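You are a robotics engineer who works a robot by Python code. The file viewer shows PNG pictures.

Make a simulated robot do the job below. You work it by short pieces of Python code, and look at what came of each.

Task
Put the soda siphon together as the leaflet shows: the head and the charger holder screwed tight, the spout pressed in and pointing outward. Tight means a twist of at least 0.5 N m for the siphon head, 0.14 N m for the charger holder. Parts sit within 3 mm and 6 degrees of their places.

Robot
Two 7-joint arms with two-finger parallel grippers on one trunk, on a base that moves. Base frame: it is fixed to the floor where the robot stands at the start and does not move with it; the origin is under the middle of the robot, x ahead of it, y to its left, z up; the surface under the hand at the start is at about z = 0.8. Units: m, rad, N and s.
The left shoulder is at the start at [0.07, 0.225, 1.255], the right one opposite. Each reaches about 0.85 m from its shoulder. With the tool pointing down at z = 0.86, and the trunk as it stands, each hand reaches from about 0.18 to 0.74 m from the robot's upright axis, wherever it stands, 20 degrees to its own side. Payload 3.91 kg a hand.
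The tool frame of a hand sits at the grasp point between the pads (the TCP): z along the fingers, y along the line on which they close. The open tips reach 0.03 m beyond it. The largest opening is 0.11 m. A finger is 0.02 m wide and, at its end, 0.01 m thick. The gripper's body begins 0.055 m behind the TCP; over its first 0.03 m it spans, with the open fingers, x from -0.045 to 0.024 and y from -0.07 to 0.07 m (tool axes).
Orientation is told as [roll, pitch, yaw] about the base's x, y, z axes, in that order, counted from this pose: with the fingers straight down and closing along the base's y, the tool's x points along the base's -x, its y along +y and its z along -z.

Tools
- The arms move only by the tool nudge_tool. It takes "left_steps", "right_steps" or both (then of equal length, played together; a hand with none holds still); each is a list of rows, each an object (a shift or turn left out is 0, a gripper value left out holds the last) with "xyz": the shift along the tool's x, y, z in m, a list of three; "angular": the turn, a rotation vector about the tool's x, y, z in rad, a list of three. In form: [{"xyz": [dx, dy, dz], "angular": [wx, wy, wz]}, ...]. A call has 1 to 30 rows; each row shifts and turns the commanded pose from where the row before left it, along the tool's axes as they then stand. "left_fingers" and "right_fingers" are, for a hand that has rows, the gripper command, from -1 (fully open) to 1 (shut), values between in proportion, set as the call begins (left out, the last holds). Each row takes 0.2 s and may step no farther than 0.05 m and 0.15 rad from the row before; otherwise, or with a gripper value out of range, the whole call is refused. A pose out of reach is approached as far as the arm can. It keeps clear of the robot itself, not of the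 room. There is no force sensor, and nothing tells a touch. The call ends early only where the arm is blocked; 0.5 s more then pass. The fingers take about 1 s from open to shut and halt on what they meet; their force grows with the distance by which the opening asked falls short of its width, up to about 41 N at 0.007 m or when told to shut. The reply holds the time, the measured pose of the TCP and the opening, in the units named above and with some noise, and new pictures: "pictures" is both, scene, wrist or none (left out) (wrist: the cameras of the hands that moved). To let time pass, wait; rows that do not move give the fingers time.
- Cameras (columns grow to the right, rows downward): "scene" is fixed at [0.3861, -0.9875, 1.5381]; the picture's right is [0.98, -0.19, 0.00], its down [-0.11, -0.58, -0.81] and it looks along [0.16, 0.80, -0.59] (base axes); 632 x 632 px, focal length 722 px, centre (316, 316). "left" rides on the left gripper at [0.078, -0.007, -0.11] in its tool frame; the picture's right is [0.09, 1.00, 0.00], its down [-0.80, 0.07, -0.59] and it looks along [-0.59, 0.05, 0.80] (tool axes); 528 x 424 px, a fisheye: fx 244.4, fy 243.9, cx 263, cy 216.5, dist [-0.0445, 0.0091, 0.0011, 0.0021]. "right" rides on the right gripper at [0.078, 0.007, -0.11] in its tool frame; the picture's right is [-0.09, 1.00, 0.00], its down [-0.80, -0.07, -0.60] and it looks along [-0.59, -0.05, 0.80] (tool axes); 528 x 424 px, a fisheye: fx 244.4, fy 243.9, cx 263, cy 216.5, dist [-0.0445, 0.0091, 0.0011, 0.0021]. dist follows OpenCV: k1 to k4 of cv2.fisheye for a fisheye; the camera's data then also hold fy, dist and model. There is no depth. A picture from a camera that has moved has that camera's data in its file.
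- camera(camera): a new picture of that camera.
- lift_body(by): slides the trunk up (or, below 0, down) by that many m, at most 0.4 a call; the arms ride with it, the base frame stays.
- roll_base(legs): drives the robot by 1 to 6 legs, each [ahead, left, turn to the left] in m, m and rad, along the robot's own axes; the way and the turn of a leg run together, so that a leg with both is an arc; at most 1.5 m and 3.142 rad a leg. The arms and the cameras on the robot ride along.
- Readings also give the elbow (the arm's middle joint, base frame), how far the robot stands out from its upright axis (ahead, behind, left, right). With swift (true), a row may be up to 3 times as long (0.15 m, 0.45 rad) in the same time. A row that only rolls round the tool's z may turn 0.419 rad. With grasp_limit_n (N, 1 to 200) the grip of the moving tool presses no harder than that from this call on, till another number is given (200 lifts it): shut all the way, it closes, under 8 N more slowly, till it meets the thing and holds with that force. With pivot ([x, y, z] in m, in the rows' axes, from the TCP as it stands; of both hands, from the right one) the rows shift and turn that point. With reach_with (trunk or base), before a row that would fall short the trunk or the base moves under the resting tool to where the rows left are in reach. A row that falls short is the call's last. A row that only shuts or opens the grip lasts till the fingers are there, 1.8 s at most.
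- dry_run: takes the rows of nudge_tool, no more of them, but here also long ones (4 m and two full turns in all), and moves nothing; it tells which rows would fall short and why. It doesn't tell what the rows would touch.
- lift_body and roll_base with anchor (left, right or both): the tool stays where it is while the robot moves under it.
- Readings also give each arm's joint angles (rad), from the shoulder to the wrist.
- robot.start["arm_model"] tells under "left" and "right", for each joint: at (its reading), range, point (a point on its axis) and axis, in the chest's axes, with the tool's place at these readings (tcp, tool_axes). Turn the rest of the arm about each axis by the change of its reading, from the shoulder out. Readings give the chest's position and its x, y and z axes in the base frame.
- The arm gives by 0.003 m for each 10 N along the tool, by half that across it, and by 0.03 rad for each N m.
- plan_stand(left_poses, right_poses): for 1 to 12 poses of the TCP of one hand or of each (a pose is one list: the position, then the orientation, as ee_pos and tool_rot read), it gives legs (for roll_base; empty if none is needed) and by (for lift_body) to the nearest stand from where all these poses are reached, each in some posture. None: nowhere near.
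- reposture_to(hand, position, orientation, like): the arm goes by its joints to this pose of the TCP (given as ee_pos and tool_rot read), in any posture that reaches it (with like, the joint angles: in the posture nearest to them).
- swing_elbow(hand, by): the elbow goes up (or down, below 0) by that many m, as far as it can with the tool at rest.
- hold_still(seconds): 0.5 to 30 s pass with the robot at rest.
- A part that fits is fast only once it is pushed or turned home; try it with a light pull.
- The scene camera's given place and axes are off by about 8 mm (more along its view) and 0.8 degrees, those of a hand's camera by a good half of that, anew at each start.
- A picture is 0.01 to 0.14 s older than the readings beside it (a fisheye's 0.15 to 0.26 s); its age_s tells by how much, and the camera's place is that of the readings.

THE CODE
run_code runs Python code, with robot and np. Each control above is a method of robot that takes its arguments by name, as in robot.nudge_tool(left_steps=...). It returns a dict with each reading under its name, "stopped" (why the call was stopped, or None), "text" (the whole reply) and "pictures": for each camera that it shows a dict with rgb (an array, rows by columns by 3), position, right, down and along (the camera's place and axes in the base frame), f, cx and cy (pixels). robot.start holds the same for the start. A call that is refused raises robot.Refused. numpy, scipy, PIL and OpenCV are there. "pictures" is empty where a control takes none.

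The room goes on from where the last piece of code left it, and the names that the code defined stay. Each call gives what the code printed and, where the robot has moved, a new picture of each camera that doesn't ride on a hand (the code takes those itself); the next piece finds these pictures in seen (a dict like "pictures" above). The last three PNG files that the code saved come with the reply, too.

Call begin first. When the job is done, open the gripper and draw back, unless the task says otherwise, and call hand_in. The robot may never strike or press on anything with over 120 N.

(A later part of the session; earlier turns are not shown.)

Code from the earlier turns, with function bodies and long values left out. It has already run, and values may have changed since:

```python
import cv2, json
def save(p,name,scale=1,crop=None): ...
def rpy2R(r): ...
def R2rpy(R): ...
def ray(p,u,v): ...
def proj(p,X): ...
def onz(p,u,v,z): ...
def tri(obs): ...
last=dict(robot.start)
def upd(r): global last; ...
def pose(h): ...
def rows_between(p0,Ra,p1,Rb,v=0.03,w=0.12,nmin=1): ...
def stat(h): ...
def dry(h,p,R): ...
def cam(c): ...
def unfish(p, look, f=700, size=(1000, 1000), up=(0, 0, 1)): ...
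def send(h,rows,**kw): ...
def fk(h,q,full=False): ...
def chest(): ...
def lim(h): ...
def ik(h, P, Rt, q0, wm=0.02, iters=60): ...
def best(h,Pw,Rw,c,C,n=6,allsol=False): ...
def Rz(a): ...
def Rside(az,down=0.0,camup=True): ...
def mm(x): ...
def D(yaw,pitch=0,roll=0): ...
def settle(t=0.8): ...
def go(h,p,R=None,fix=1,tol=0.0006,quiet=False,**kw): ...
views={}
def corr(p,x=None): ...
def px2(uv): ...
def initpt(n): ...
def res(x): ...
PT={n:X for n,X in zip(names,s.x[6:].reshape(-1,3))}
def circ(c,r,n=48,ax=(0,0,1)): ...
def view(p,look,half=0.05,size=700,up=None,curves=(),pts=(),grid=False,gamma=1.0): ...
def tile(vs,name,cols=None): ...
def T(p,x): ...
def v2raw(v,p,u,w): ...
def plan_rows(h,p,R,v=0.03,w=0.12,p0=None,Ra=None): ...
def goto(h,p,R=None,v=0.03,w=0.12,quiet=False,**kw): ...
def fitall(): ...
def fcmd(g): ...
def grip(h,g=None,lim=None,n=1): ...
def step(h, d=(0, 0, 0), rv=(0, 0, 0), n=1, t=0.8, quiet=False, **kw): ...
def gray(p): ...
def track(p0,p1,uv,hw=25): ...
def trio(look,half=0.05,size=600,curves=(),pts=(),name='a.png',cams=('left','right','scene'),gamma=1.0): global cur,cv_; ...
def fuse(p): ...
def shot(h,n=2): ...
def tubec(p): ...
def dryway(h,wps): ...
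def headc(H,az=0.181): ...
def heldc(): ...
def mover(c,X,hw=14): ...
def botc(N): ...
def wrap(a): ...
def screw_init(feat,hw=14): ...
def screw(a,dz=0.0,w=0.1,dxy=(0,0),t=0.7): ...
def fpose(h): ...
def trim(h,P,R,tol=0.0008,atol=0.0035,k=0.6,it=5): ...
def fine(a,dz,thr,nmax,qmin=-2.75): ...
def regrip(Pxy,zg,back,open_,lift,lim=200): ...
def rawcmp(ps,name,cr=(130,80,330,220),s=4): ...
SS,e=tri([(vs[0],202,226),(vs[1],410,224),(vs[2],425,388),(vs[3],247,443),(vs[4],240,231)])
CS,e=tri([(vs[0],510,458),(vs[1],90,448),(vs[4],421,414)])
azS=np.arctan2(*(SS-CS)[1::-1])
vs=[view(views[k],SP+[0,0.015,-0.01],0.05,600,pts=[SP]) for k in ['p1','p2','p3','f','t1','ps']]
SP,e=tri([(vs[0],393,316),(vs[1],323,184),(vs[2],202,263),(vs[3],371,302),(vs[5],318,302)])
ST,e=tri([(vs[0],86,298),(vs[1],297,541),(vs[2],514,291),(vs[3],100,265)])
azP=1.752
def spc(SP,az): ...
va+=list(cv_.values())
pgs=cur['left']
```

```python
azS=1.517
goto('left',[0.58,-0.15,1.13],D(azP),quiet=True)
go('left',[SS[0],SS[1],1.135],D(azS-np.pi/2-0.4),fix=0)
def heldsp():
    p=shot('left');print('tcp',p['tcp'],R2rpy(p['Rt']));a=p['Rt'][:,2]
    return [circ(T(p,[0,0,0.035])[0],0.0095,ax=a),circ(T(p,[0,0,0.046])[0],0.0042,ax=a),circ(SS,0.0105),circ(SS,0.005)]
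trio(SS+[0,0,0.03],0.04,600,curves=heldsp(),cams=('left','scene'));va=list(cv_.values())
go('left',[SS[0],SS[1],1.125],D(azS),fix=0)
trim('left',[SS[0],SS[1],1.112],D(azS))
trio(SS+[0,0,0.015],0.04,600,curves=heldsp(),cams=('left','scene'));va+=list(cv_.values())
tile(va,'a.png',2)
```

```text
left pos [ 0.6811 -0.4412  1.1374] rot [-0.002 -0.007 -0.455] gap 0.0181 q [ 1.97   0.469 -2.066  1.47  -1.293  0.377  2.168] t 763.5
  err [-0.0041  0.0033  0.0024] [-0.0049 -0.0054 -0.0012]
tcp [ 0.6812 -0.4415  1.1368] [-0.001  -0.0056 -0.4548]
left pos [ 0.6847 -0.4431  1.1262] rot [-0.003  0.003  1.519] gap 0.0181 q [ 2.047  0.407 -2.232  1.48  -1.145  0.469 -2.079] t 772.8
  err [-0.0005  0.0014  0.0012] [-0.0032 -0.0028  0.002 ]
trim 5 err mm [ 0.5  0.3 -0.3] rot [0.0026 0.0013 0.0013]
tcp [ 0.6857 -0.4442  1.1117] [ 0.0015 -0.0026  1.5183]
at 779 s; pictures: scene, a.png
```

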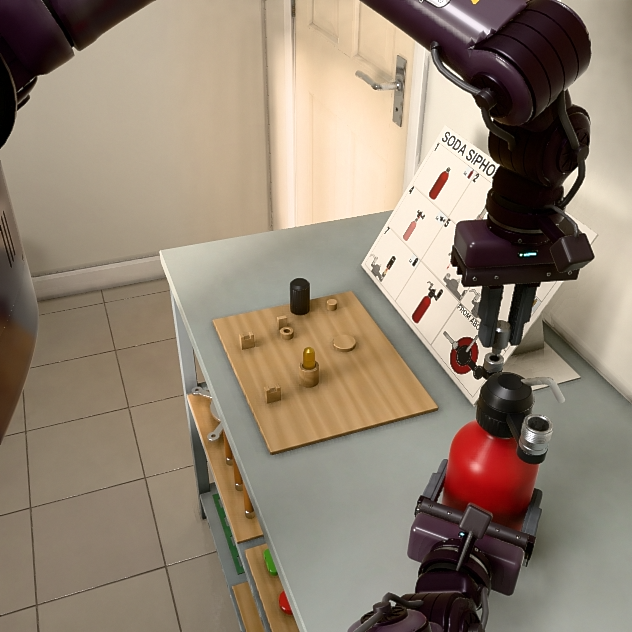

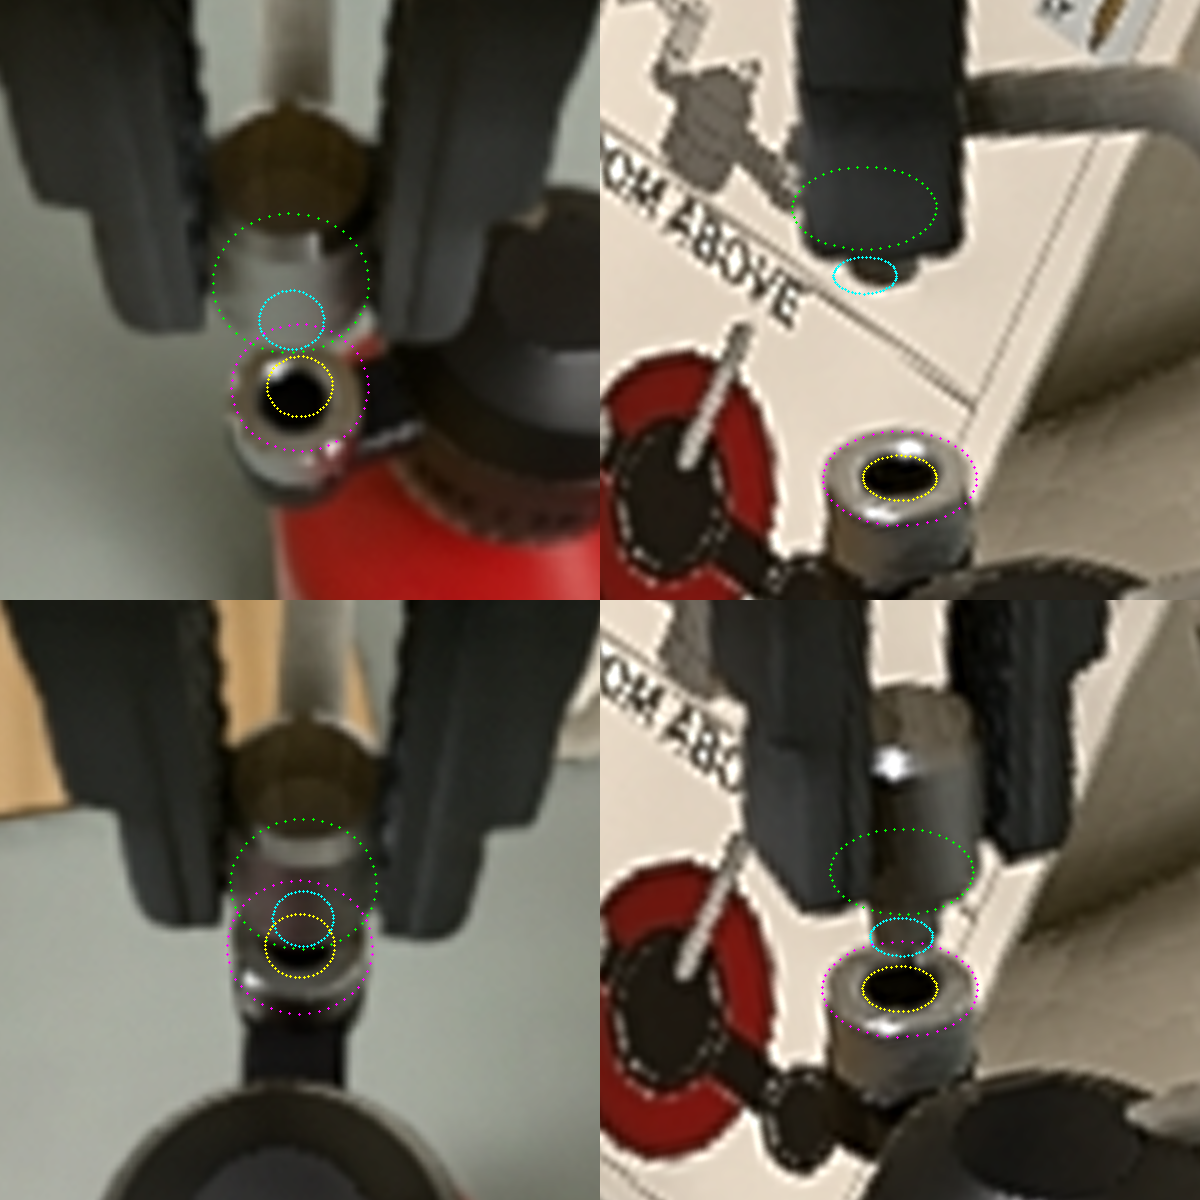

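```python
step('left',[-0.0005,0.0004,-0.006],n=3)
trio(SS+[0,0,0.008],0.03,600,curves=heldsp(),cams=('left','scene'),gamma=0.7)
```

```text
step [-0.5  0.4 -6. ] -> [-0.7 -1.5 -5.5] rot [0. 0. 0.] pos [ 0.6845 -0.4456  1.1061] gap 0.0181
tcp [ 0.6848 -0.4453  1.1065] [ 0.0011 -0.0026  1.518 ]
at 780 s; pictures: scene, a.png
```

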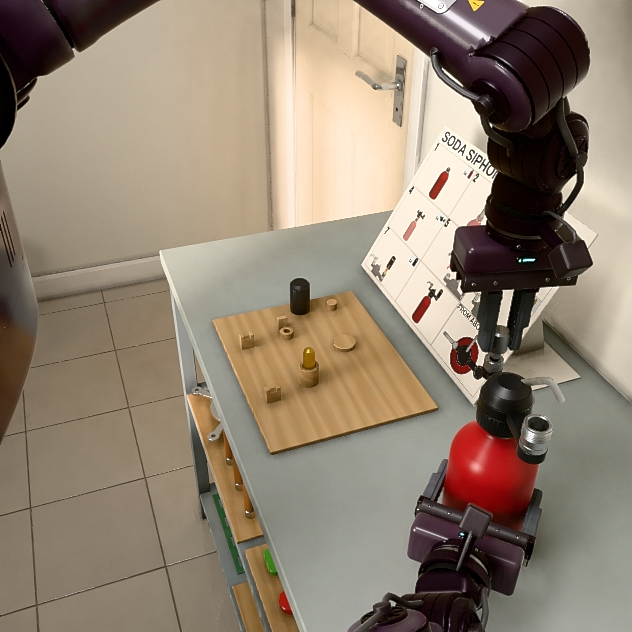

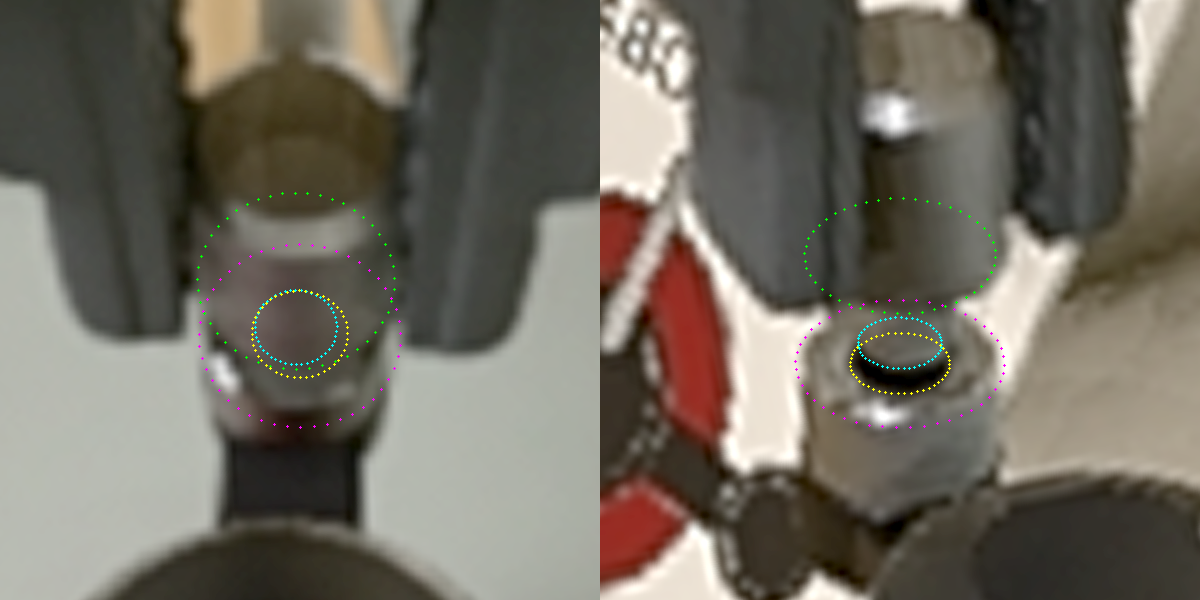

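```python
tp=fpose('left')[0]
fh=mover('scene',tp+[0.0,0,0.015],16);fb=mover('scene',CS-[0,0,0.01],12)
step('left',[0,0.0006,-0.002],n=1,t=0.6);print(-2,fh(),fb())
for i in range(4):
    step('left',[0,0,-0.002],n=2,t=0.6);print(-4-2*i,fh(),fb())
trio(SS+[0,0,0.008],0.03,600,cams=('left','scene'),gamma=0.7)
```

```text
step [ 0.   0.6 -2. ] -> [-0.4 -0.2  0.4] rot [0. 0. 0.] pos [ 0.6841 -0.4458  1.1065] gap 0.0181
-2 [0.3351 0.0397] [-0.009  0.18 ]
step [ 0.  0. -2.] -> [ 1.3  0.7 -4.9] rot [ 0.002 -0.    -0.   ] pos [ 0.6854 -0.4451  1.1016] gap 0.0181
-4 [ 0.0457 -0.9875] [-0.0343 -0.1743]
step [ 0.  0. -2.] -> [ 0.1  0.2 -0.2] rot [-0.002  0.002 -0.002] pos [ 0.6855 -0.4449  1.1014] gap 0.0181
-6 [ 0.0328 -0.8798] [-0.0225 -0.0828]
step [ 0.  0. -2.] -> [-1.3 -0.6 -3.2] rot [ 0.002 -0.002  0.002] pos [ 0.6842 -0.4455  1.0982] gap 0.0181
-8 [-0.2328 -7.1214] [-0.0283 -0.2564]
step [ 0.  0. -2.] -> [ 0.1 -0.1 -0.5] rot [0.    0.002 0.   ] pos [ 0.6843 -0.4456  1.0977] gap 0.0181
-10 [-0.0881 -7.4703] [ 0.1015 -0.2402]
at 786 s; pictures: scene, a.png
```

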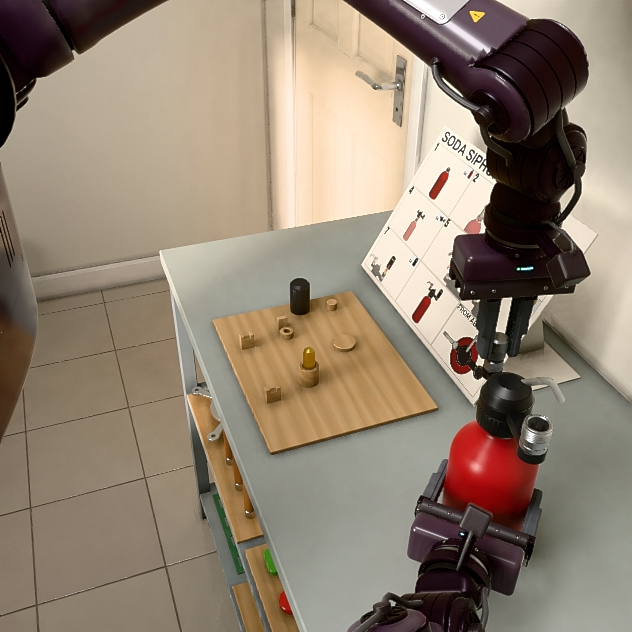

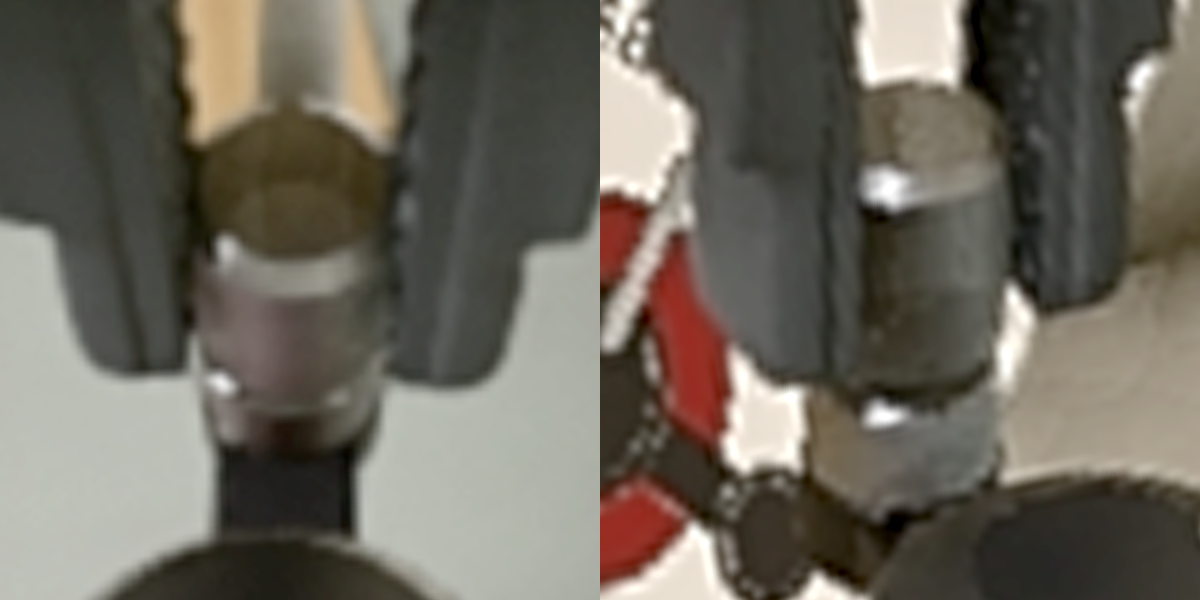

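```python
pin=shot('left');uvs=proj(corr(pin),T(pin,[0,0,0.011]))[0];z0=pin['tcp'][2];cz=0;va=[]
for i in range(4):
    step('left',[0,0,-0.002],n=2,t=0.6,quiet=True);cz+=2
    p=shot('left');print('cmd',cz,'dz %.1f'%((z0-p['tcp'][2])*1000),p['tcp'],'slip',track(pin,p,uvs,10).round(2),'bottle',fb().round(2),'gap',last['left_finger_gap'])
    va.append(view(shot('scene'),SS+[0,0,0.008],0.03,450,gamma=0.7))
tile(va,'a.png')
```

```text
cmd 2 dz 3.2 [ 0.6854 -0.4447  1.0942] slip [0.34 0.09] bottle [ 0.01 -0.08] gap 0.0181
cmd 4 dz 4.4 [ 0.6849 -0.4434  1.093 ] slip [0.34 0.18] bottle [-0.01  0.18] gap 0.0179
cmd 6 dz 4.3 [ 0.6848 -0.4434  1.0931] slip [0.34 0.18] bottle [-0.01  0.14] gap 0.0179
cmd 8 dz 4.4 [ 0.6846 -0.4435  1.093 ] slip [0.   0.24] bottle [-0.1  -0.21] gap 0.0179
at 791 s; pictures: scene, a.png
```

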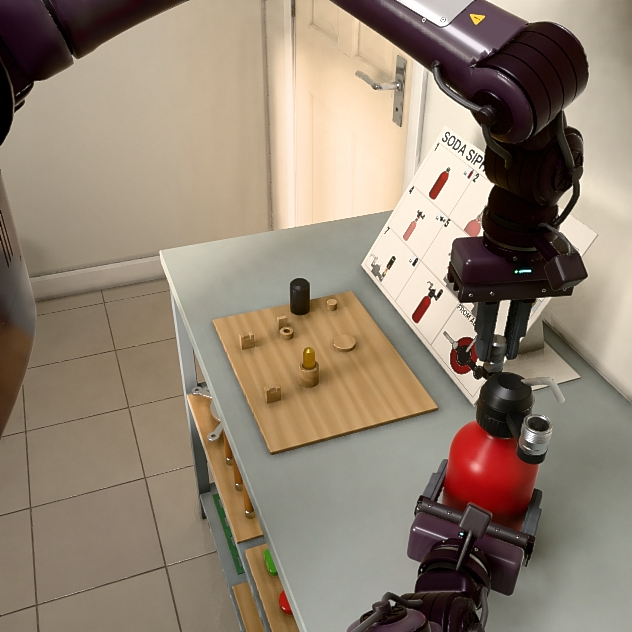

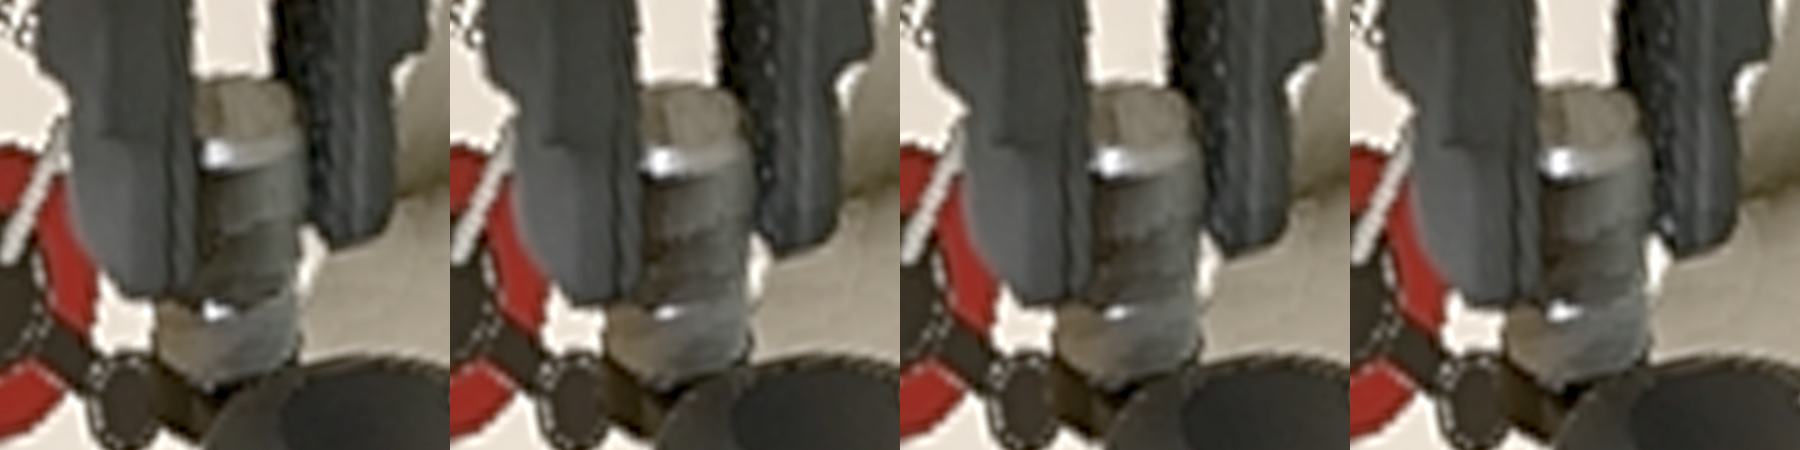

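```python
va=[]
for i in range(2):
    step('left',[0,0,-0.002],n=2,t=0.6,quiet=True);cz+=2
    p=shot('left');print('cmd',cz,'dz %.1f'%((z0-p['tcp'][2])*1000),p['tcp'],'slip',track(pin,p,uvs,10).round(2),'bottle',fb().round(2),'gap',last['left_finger_gap'])
    va.append(view(shot('scene'),SS+[0,0,0.008],0.03,450,gamma=0.7))
for dz in [8,1.5]:
    step('left',[0,0,dz/1000],n=3,t=0.6,quiet=True);cz-=dz
    p=shot('left');print('cmd',cz,'dz %.1f'%((z0-p['tcp'][2])*1000),p['tcp'],'slip',track(pin,p,uvs,10).round(2),'bottle',fb().round(2),'gap',last['left_finger_gap'])
    va.append(view(shot('scene'),SS+[0,0,0.008],0.03,450,gamma=0.7))
tile(va,'a.png')
```

```text
cmd 10 dz 4.5 [ 0.6846 -0.4433  1.093 ] slip [0.01 0.25] bottle [-0.16 -0.04] gap 0.0179
cmd 12 dz 4.4 [ 0.6844 -0.4433  1.0931] slip [0.   0.28] bottle [-0.23 -0.28] gap 0.0179
cmd 4 dz 4.3 [ 0.6843 -0.4432  1.0931] slip [0.16 0.37] bottle [-0.17 -0.31] gap 0.018
cmd 2.5 dz 2.6 [ 0.6832 -0.4438  1.0948] slip [0.4  0.39] bottle [-0.09 -0.07] gap 0.018
at 796 s; pictures: scene, a.png
```

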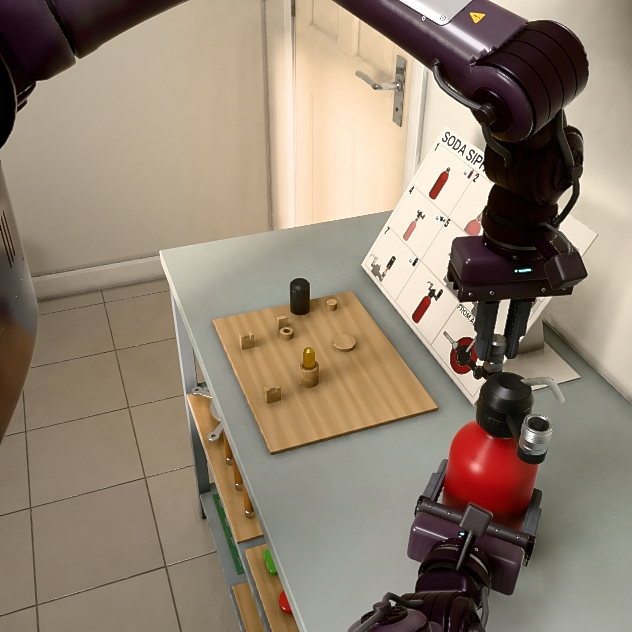

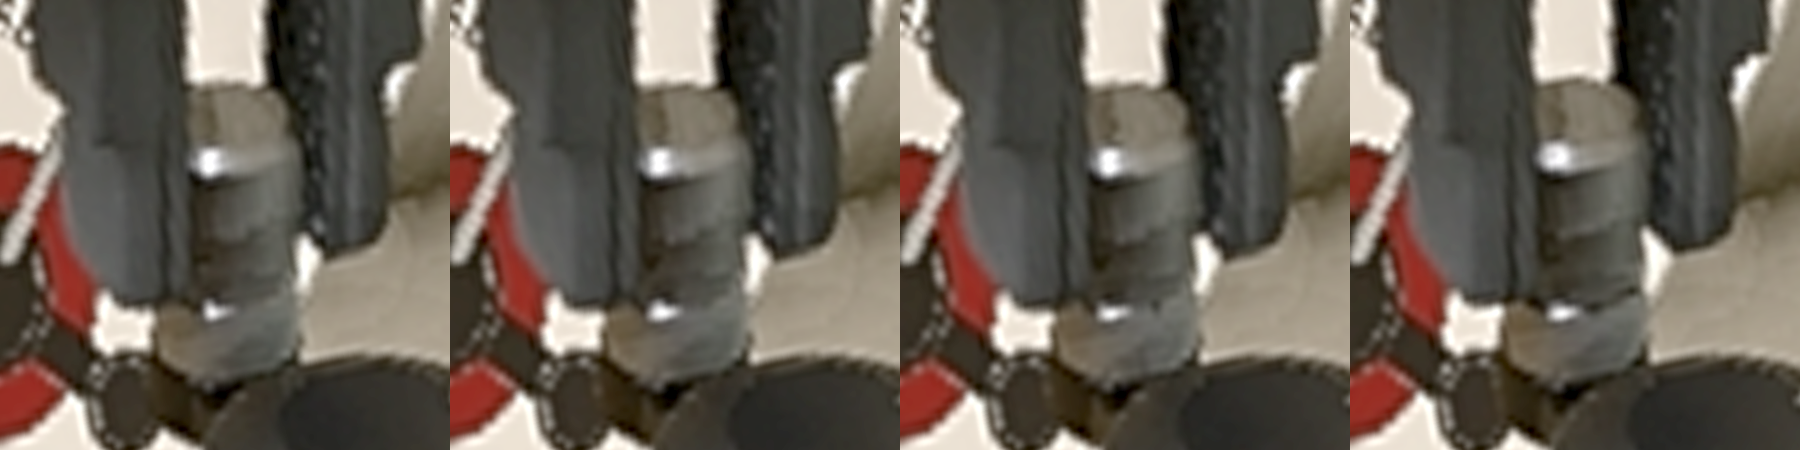

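```python
sref=shot('scene',3)
uvT=proj(corr(sref),SS+[0,0,0.022])[0];uvG=proj(corr(sref),fpose('left')[0]+[0,0,0.075])[0]
def rep():
    p=shot('left');s=shot('scene',3);k=1/(722/0.70*0.755)*1000
    print('cmd',cz,'dz %.1f'%((z0-p['tcp'][2])*1000),p['tcp'],'slip',track(pin,p,uvs,10).round(2),'spout dn %.2f'%(track(sref,s,uvT,6)[1]*k),'hand dn %.2f'%(track(sref,s,uvG,14)[1]*k*0.92),'gap',last['left_finger_gap'])
    return view(s,SS+[0,0,0.008],0.03,450,gamma=0.7)
va=[]
for i in range(4):
    step('left',[0,0,0.001],n=1,t=0.6,quiet=True);cz-=1;va.append(rep())
tile(va,'a.png')
```

```text
cmd 1.5 dz 1.8 [ 0.6837 -0.4448  1.0956] slip [0.43 0.41] spout dn -0.96 hand dn -1.08 gap 0.018
cmd 0.5 dz 1.8 [ 0.6837 -0.4448  1.0956] slip [0.4  0.41] spout dn -0.95 hand dn -1.02 gap 0.018
cmd -0.5 dz 0.1 [ 0.6848 -0.4444  1.0973] slip [0.25 0.37] spout dn -3.03 hand dn -3.36 gap 0.018
cmd -1.5 dz -0.4 [ 0.6849 -0.4445  1.0978] slip [0.45 0.37] spout dn -3.94 hand dn -4.42 gap 0.018
at 801 s; pictures: scene, a.png
```

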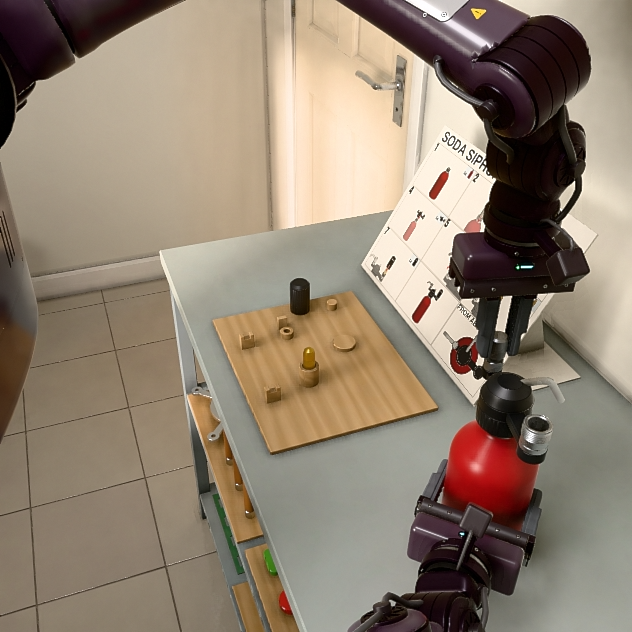

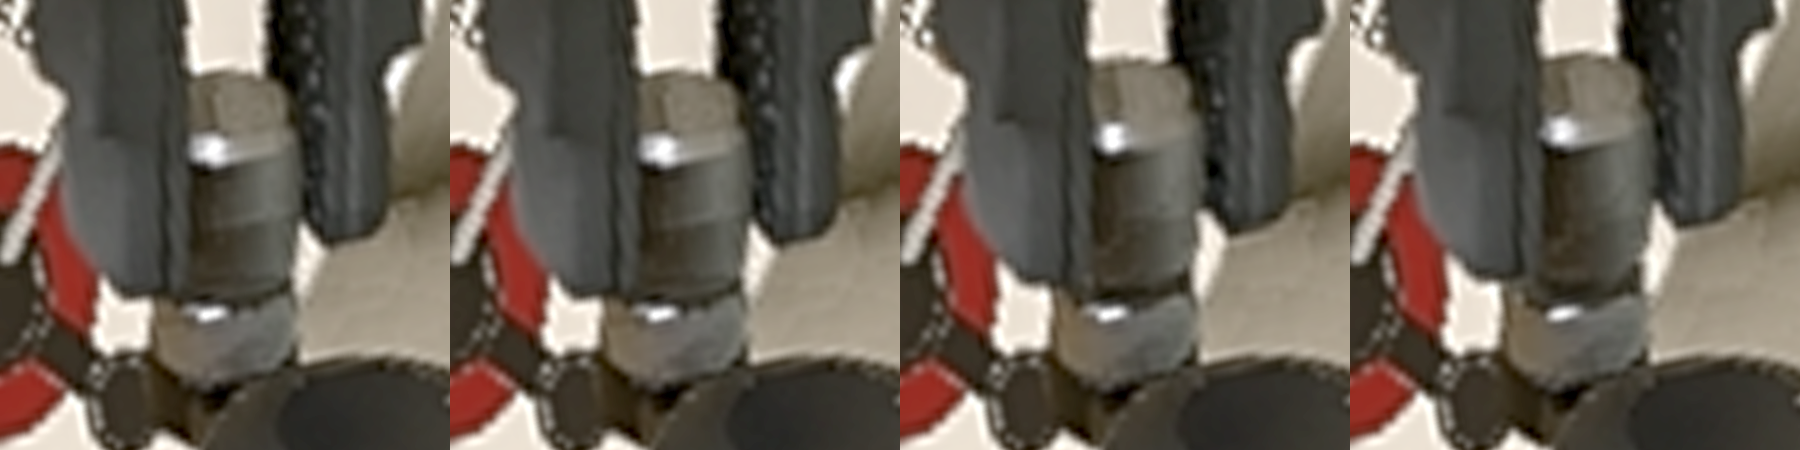

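```python
va=[rep()]
grip('left',0.0225);va.append(rep())
settle(1.5);va.append(rep())
p=shot('left');va.append(view(p,SS+[0,0,0.008],0.03,450,gamma=0.7))
tile(va,'a.png')
```

```text
cmd -1.5 dz -0.4 [ 0.6849 -0.4445  1.0978] slip [0.49 0.37] spout dn -3.95 hand dn -4.42 gap 0.018
gap 0.023
Traceback (most recent call last):
  File "code87", line 3, in <module>
    grip('left',0.0225);va.append(rep())
                                  ~~~^^
  File "code86", line 6, in rep
    print('cmd',cz,'dz %.1f'%((z0-p['tcp'][2])*1000),p['tcp'],'slip',track(pin,p,uvs,10).round(2),'spout dn %.2f'%(track(sref,s,uvT,6)[1]*k),'hand dn %.2f'%(track(sref,s,uvG,14)[1]*k*0.92),'gap',last['left_finger_gap'])
                                                                     ~~~~~^^^^^^^^^^^^^^
  File "code25", line 7, in track
    _,Wm=cv2.findTransformECC(a,b,Wm,cv2.MOTION_TRANSLATION,(3,50,1e-5),None,3)
         ~~~~~~~~~~~~~~~~~~~~^^^^^^^^^^^^^^^^^^^^^^^^^^^^^^^^^^^^^^^^^^^^^^^^^^
cv2.error: OpenCV(4.12.0) /io/opencv/modules/video/src/ecc.cpp:589: error: (-7:Iterations do not converge) The algorithm stopped before its convergence. The correlation is going to be minimized. Images may be uncorrelated or non-overlapped in function 'findTransformECC'
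at 802 s; pictures: scene
```

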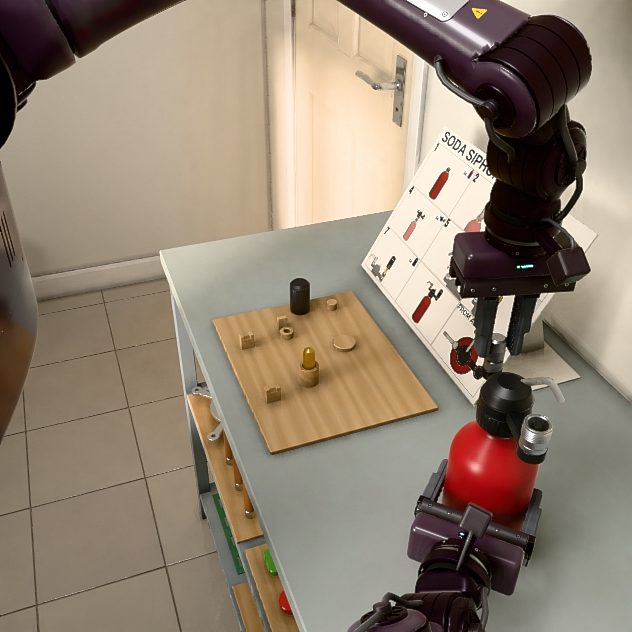

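```python
_track=track
def track(*a,**k):
    try: return _track(*a,**k)
    except cv2.error: return np.array([np.nan,np.nan])
settle(1.0)
va=va[:1]+[rep(),view(pin,SS+[0,0,0.015],0.04,450,gamma=0.7),view(shot('left'),SS+[0,0,0.015],0.04,450,gamma=0.7)]
tile(va,'a.png')
```

```text
cmd -1.5 dz -0.9 [ 0.6851 -0.4434  1.0983] slip [ 1.44 -0.06] spout dn -2.71 hand dn -4.78 gap 0.023
at 803 s; pictures: scene, a.png
```

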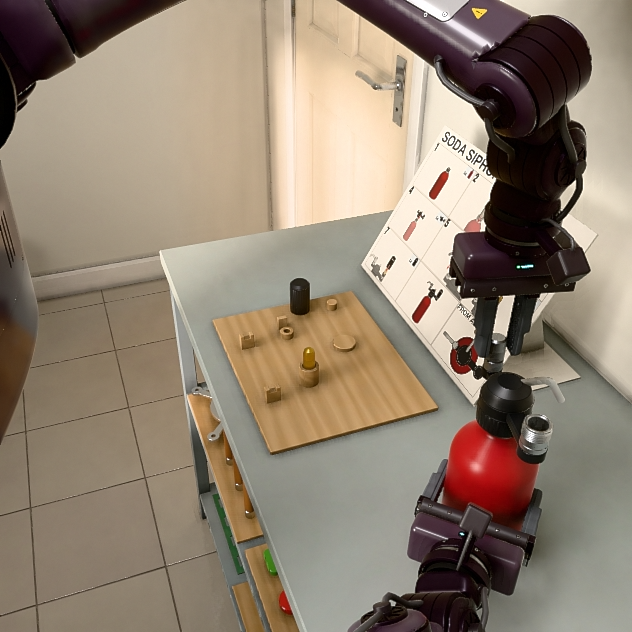

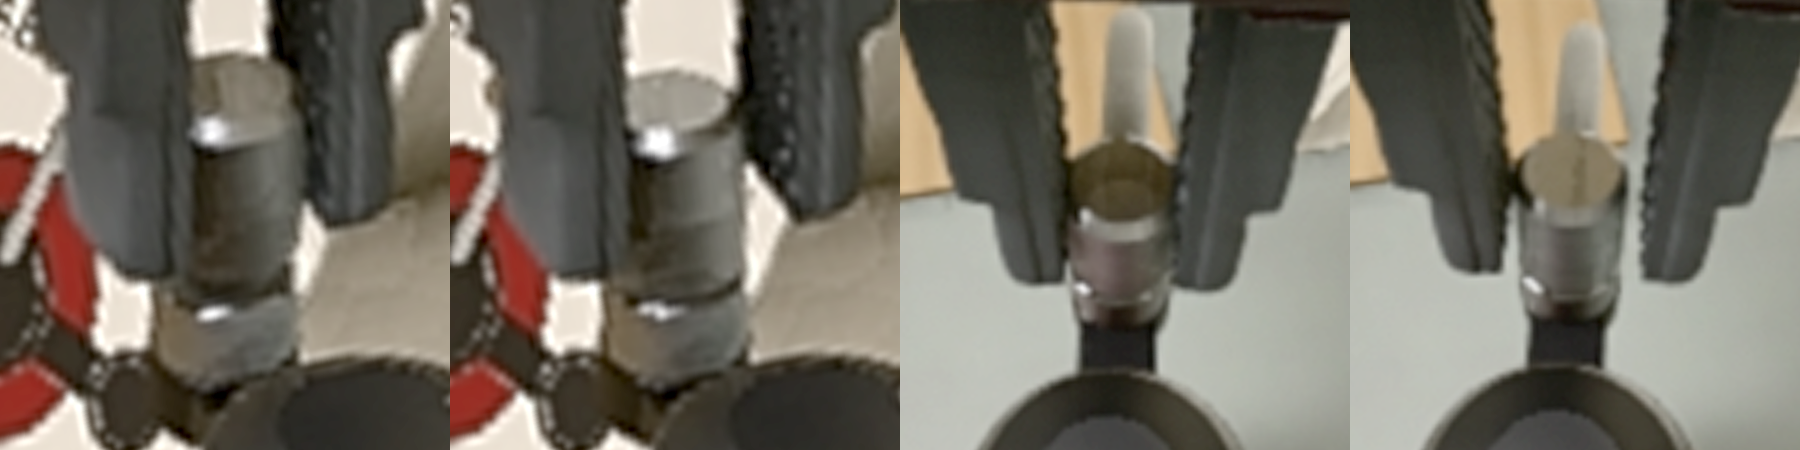

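```python
grip('left',0.04)
step('left',[0,0,0.032],n=5)
trio(SS+[0,0.01,0.012],0.04,600,cams=('left','scene'),gamma=0.8);va=list(cv_.values());loose=dict(cur)
grip('left',0.0,lim=20)
trim('left',[SS[0],SS[1],1.121],D(azS),tol=0.001,it=3)
trio(SS+[0,0.01,0.012],0.04,600,cams=('left','scene'),gamma=0.8);va+=list(cv_.values())
tile(va,'a.png',2)
```

```text
gap 0.0399
step [ 0.  0. 32.] -> [-2.5  1.2 31.2] rot [0.    0.002 0.002] pos [ 0.6832 -0.4437  1.129 ] gap 0.0399
gap 0.0
trim 3 err mm [-0.7 -0.1 -1.1] rot [ 0.0012  0.0031 -0.0002]
at 813 s; pictures: scene, a.png
```

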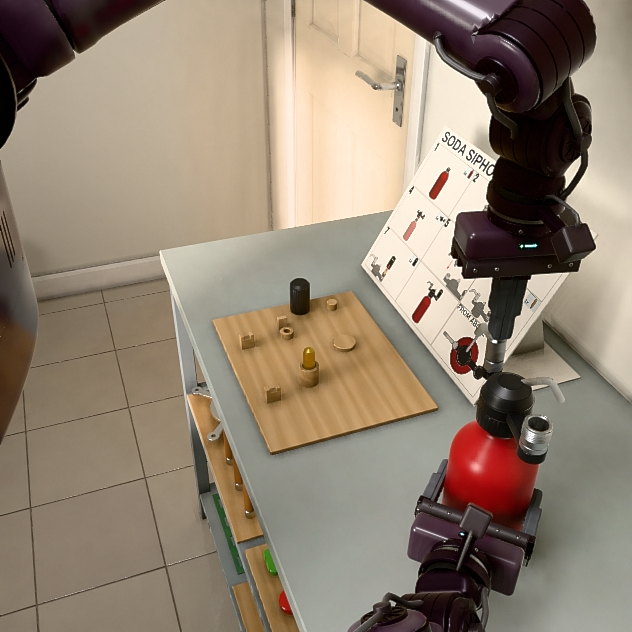

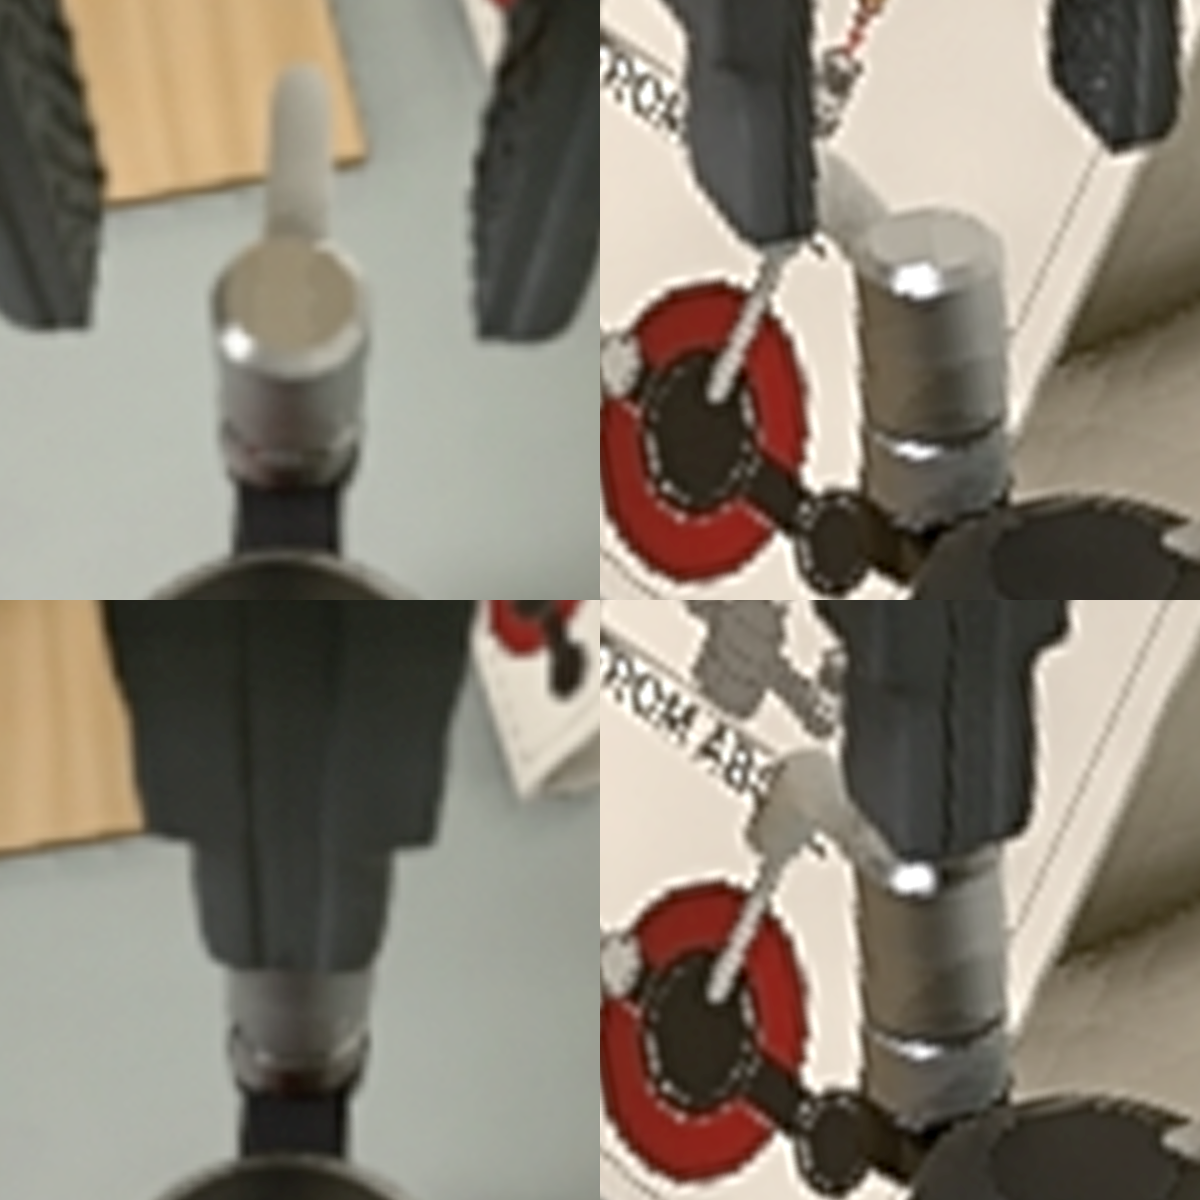

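```python
sref=shot('scene',3);uvG=proj(corr(sref),fpose('left')[0]+[0,0,0.075])[0]
vv=view(sref,SS+[0,0.01,0.012],0.04,600);uvT=v2raw(vv,sref,315,278);uvS=v2raw(vv,sref,318,452)
def glint(s,uv,hw=4):
    g=gray(s);u,v=int(round(uv[0])),int(round(uv[1]));a=g[v-hw:v+hw+1,u-2:u+3];w=np.clip(a-a.max()+60,0,None)
    return (w.sum(1)@np.arange(v-hw,v+hw+1))/w.sum()
k=1/(722/0.70*0.755)*1000;cz=0;z0=fpose('left')[0][2]
def rep2():
    s=shot('scene',3);tp=fpose('left')[0]
    print('cmd %.1f read %.1f hand %.2f'%(cz,(z0-tp[2])*1000,track(sref,s,uvG,14)[1]*k*0.92),'top-socket %.2f'%((glint(s,uvS,3)-glint(s,uvT+[0,1]))*k),'socket %.2f'%((glint(s,uvS,3)-uvS[1])*k),tp)
    return view(s,SS+[0,0,0.008],0.03,450,gamma=0.7)
va=[rep2()]
for i in range(10):
    step('left',[0,0,-0.0014],n=1,t=0.6,quiet=True);cz+=1.4;v=rep2()
va.append(v)
step('left',[0,0,cz/1000],n=5,quiet=True);cz=0;va.append(rep2())
settle(2);va.append(rep2())
tile(va,'a.png')
```

```text
cmd 0.0 read 0.0 hand 0.01 top-socket 28.20 socket 0.24 [ 0.6845 -0.4446  1.1199]
cmd 1.4 read -1.2 hand 0.51 top-socket 28.22 socket 0.24 [ 0.6841 -0.4447  1.121 ]
cmd 2.8 read 0.3 hand 2.15 top-socket 27.73 socket 0.24 [ 0.6843 -0.4448  1.1196]
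cmd 4.2 read 2.4 hand 3.75 top-socket 27.35 socket 0.24 [ 0.6851 -0.4442  1.1175]
cmd 5.6 read 3.7 hand 6.06 top-socket 27.16 socket 0.24 [ 0.684  -0.4449  1.1161]
cmd 7.0 read 6.2 hand 8.09 top-socket 26.91 socket 0.24 [ 0.6853 -0.4449  1.1137]
cmd 8.4 read 5.6 hand 8.08 top-socket 26.97 socket 0.24 [ 0.6845 -0.4454  1.1143]
cmd 9.8 read 5.5 hand 7.94 top-socket 27.11 socket 0.24 [ 0.6849 -0.445   1.1143]
cmd 11.2 read 5.5 hand 7.99 top-socket 27.01 socket 0.19 [ 0.6848 -0.445   1.1143]
cmd 12.6 read 5.5 hand 7.72 top-socket 23.70 socket -0.25 [ 0.6847 -0.4451  1.1143]
cmd 14.0 read 5.5 hand 7.46 top-socket 23.43 socket -0.75 [ 0.6852 -0.4449  1.1143]
cmd 0.0 read -1.7 hand -1.08 top-socket 24.72 socket 0.24 [ 0.6852 -0.4431  1.1216]
cmd 0.0 read -1.6 hand -1.10 top-socket 24.61 socket 0.24 [ 0.6851 -0.4431  1.1215]
at 828 s; pictures: scene, a.png
```

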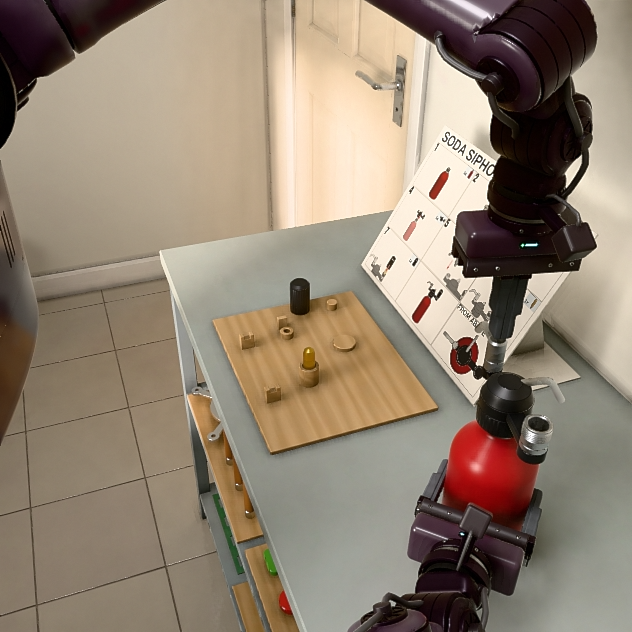

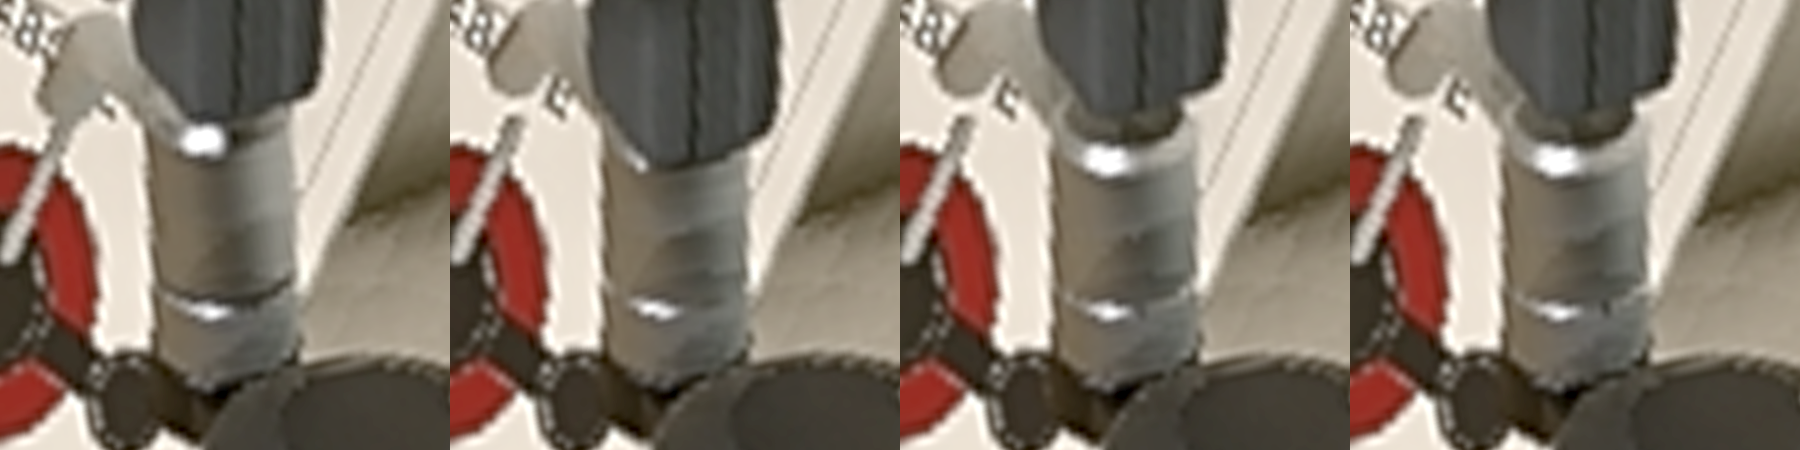

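```python
step('left',[0,0,0.012],n=2,left_fingers=fcmd(0.036));settle(0.6)
views['o1']=shot('left');views['os']=shot('scene',3)
go('left',[SS[0],SS[1]-0.03,1.15],D(azS-np.pi),fix=0,w=0.14);views['o2']=shot('left')
go('left',[SS[0]+0.02,SS[1],1.15],D(azS-np.pi/2-2*np.pi),fix=0,w=0.14);views['o3']=shot('left')
SPt=SS+[0,0,0.0245];e_=np.array([np.cos(azS),np.sin(azS),0])
cvs=spc(SPt,azS)+[np.array([CS,CS+e_*0.02]),circ(CS,0.013)]
vs=[view(views[k],SS+[0,0,0.01],0.085,800,curves=cvs,gamma=0.8) for k in ['o1','o2','o3','os']]
tile(vs,'a.png',2)
```

```text
step [ 0.  0. 12.] -> [ 0.3 -1.6 10.5] rot [0.    0.001 0.   ] pos [ 0.6849 -0.4442  1.1327] gap 0.0361
left pos [ 0.6847 -0.4735  1.1521] rot [ 0.     0.    -1.625] gap 0.0361 q [ 2.011  0.36  -2.1    1.414 -1.272  0.456  1.045] t 836.0
  err [-0.0005  0.001   0.0021] [ 0.      0.     -0.0004]
left pos [ 0.7043 -0.4458  1.1491] rot [-0.004  0.    -0.051] gap 0.0361 q [ 1.962  0.403 -2.063  1.326 -1.332  0.422  2.492] t 839.6
  err [-0.0009 -0.0013 -0.0009] [-0.004   0.0002  0.0028]
at 840 s; pictures: scene, a.png
```

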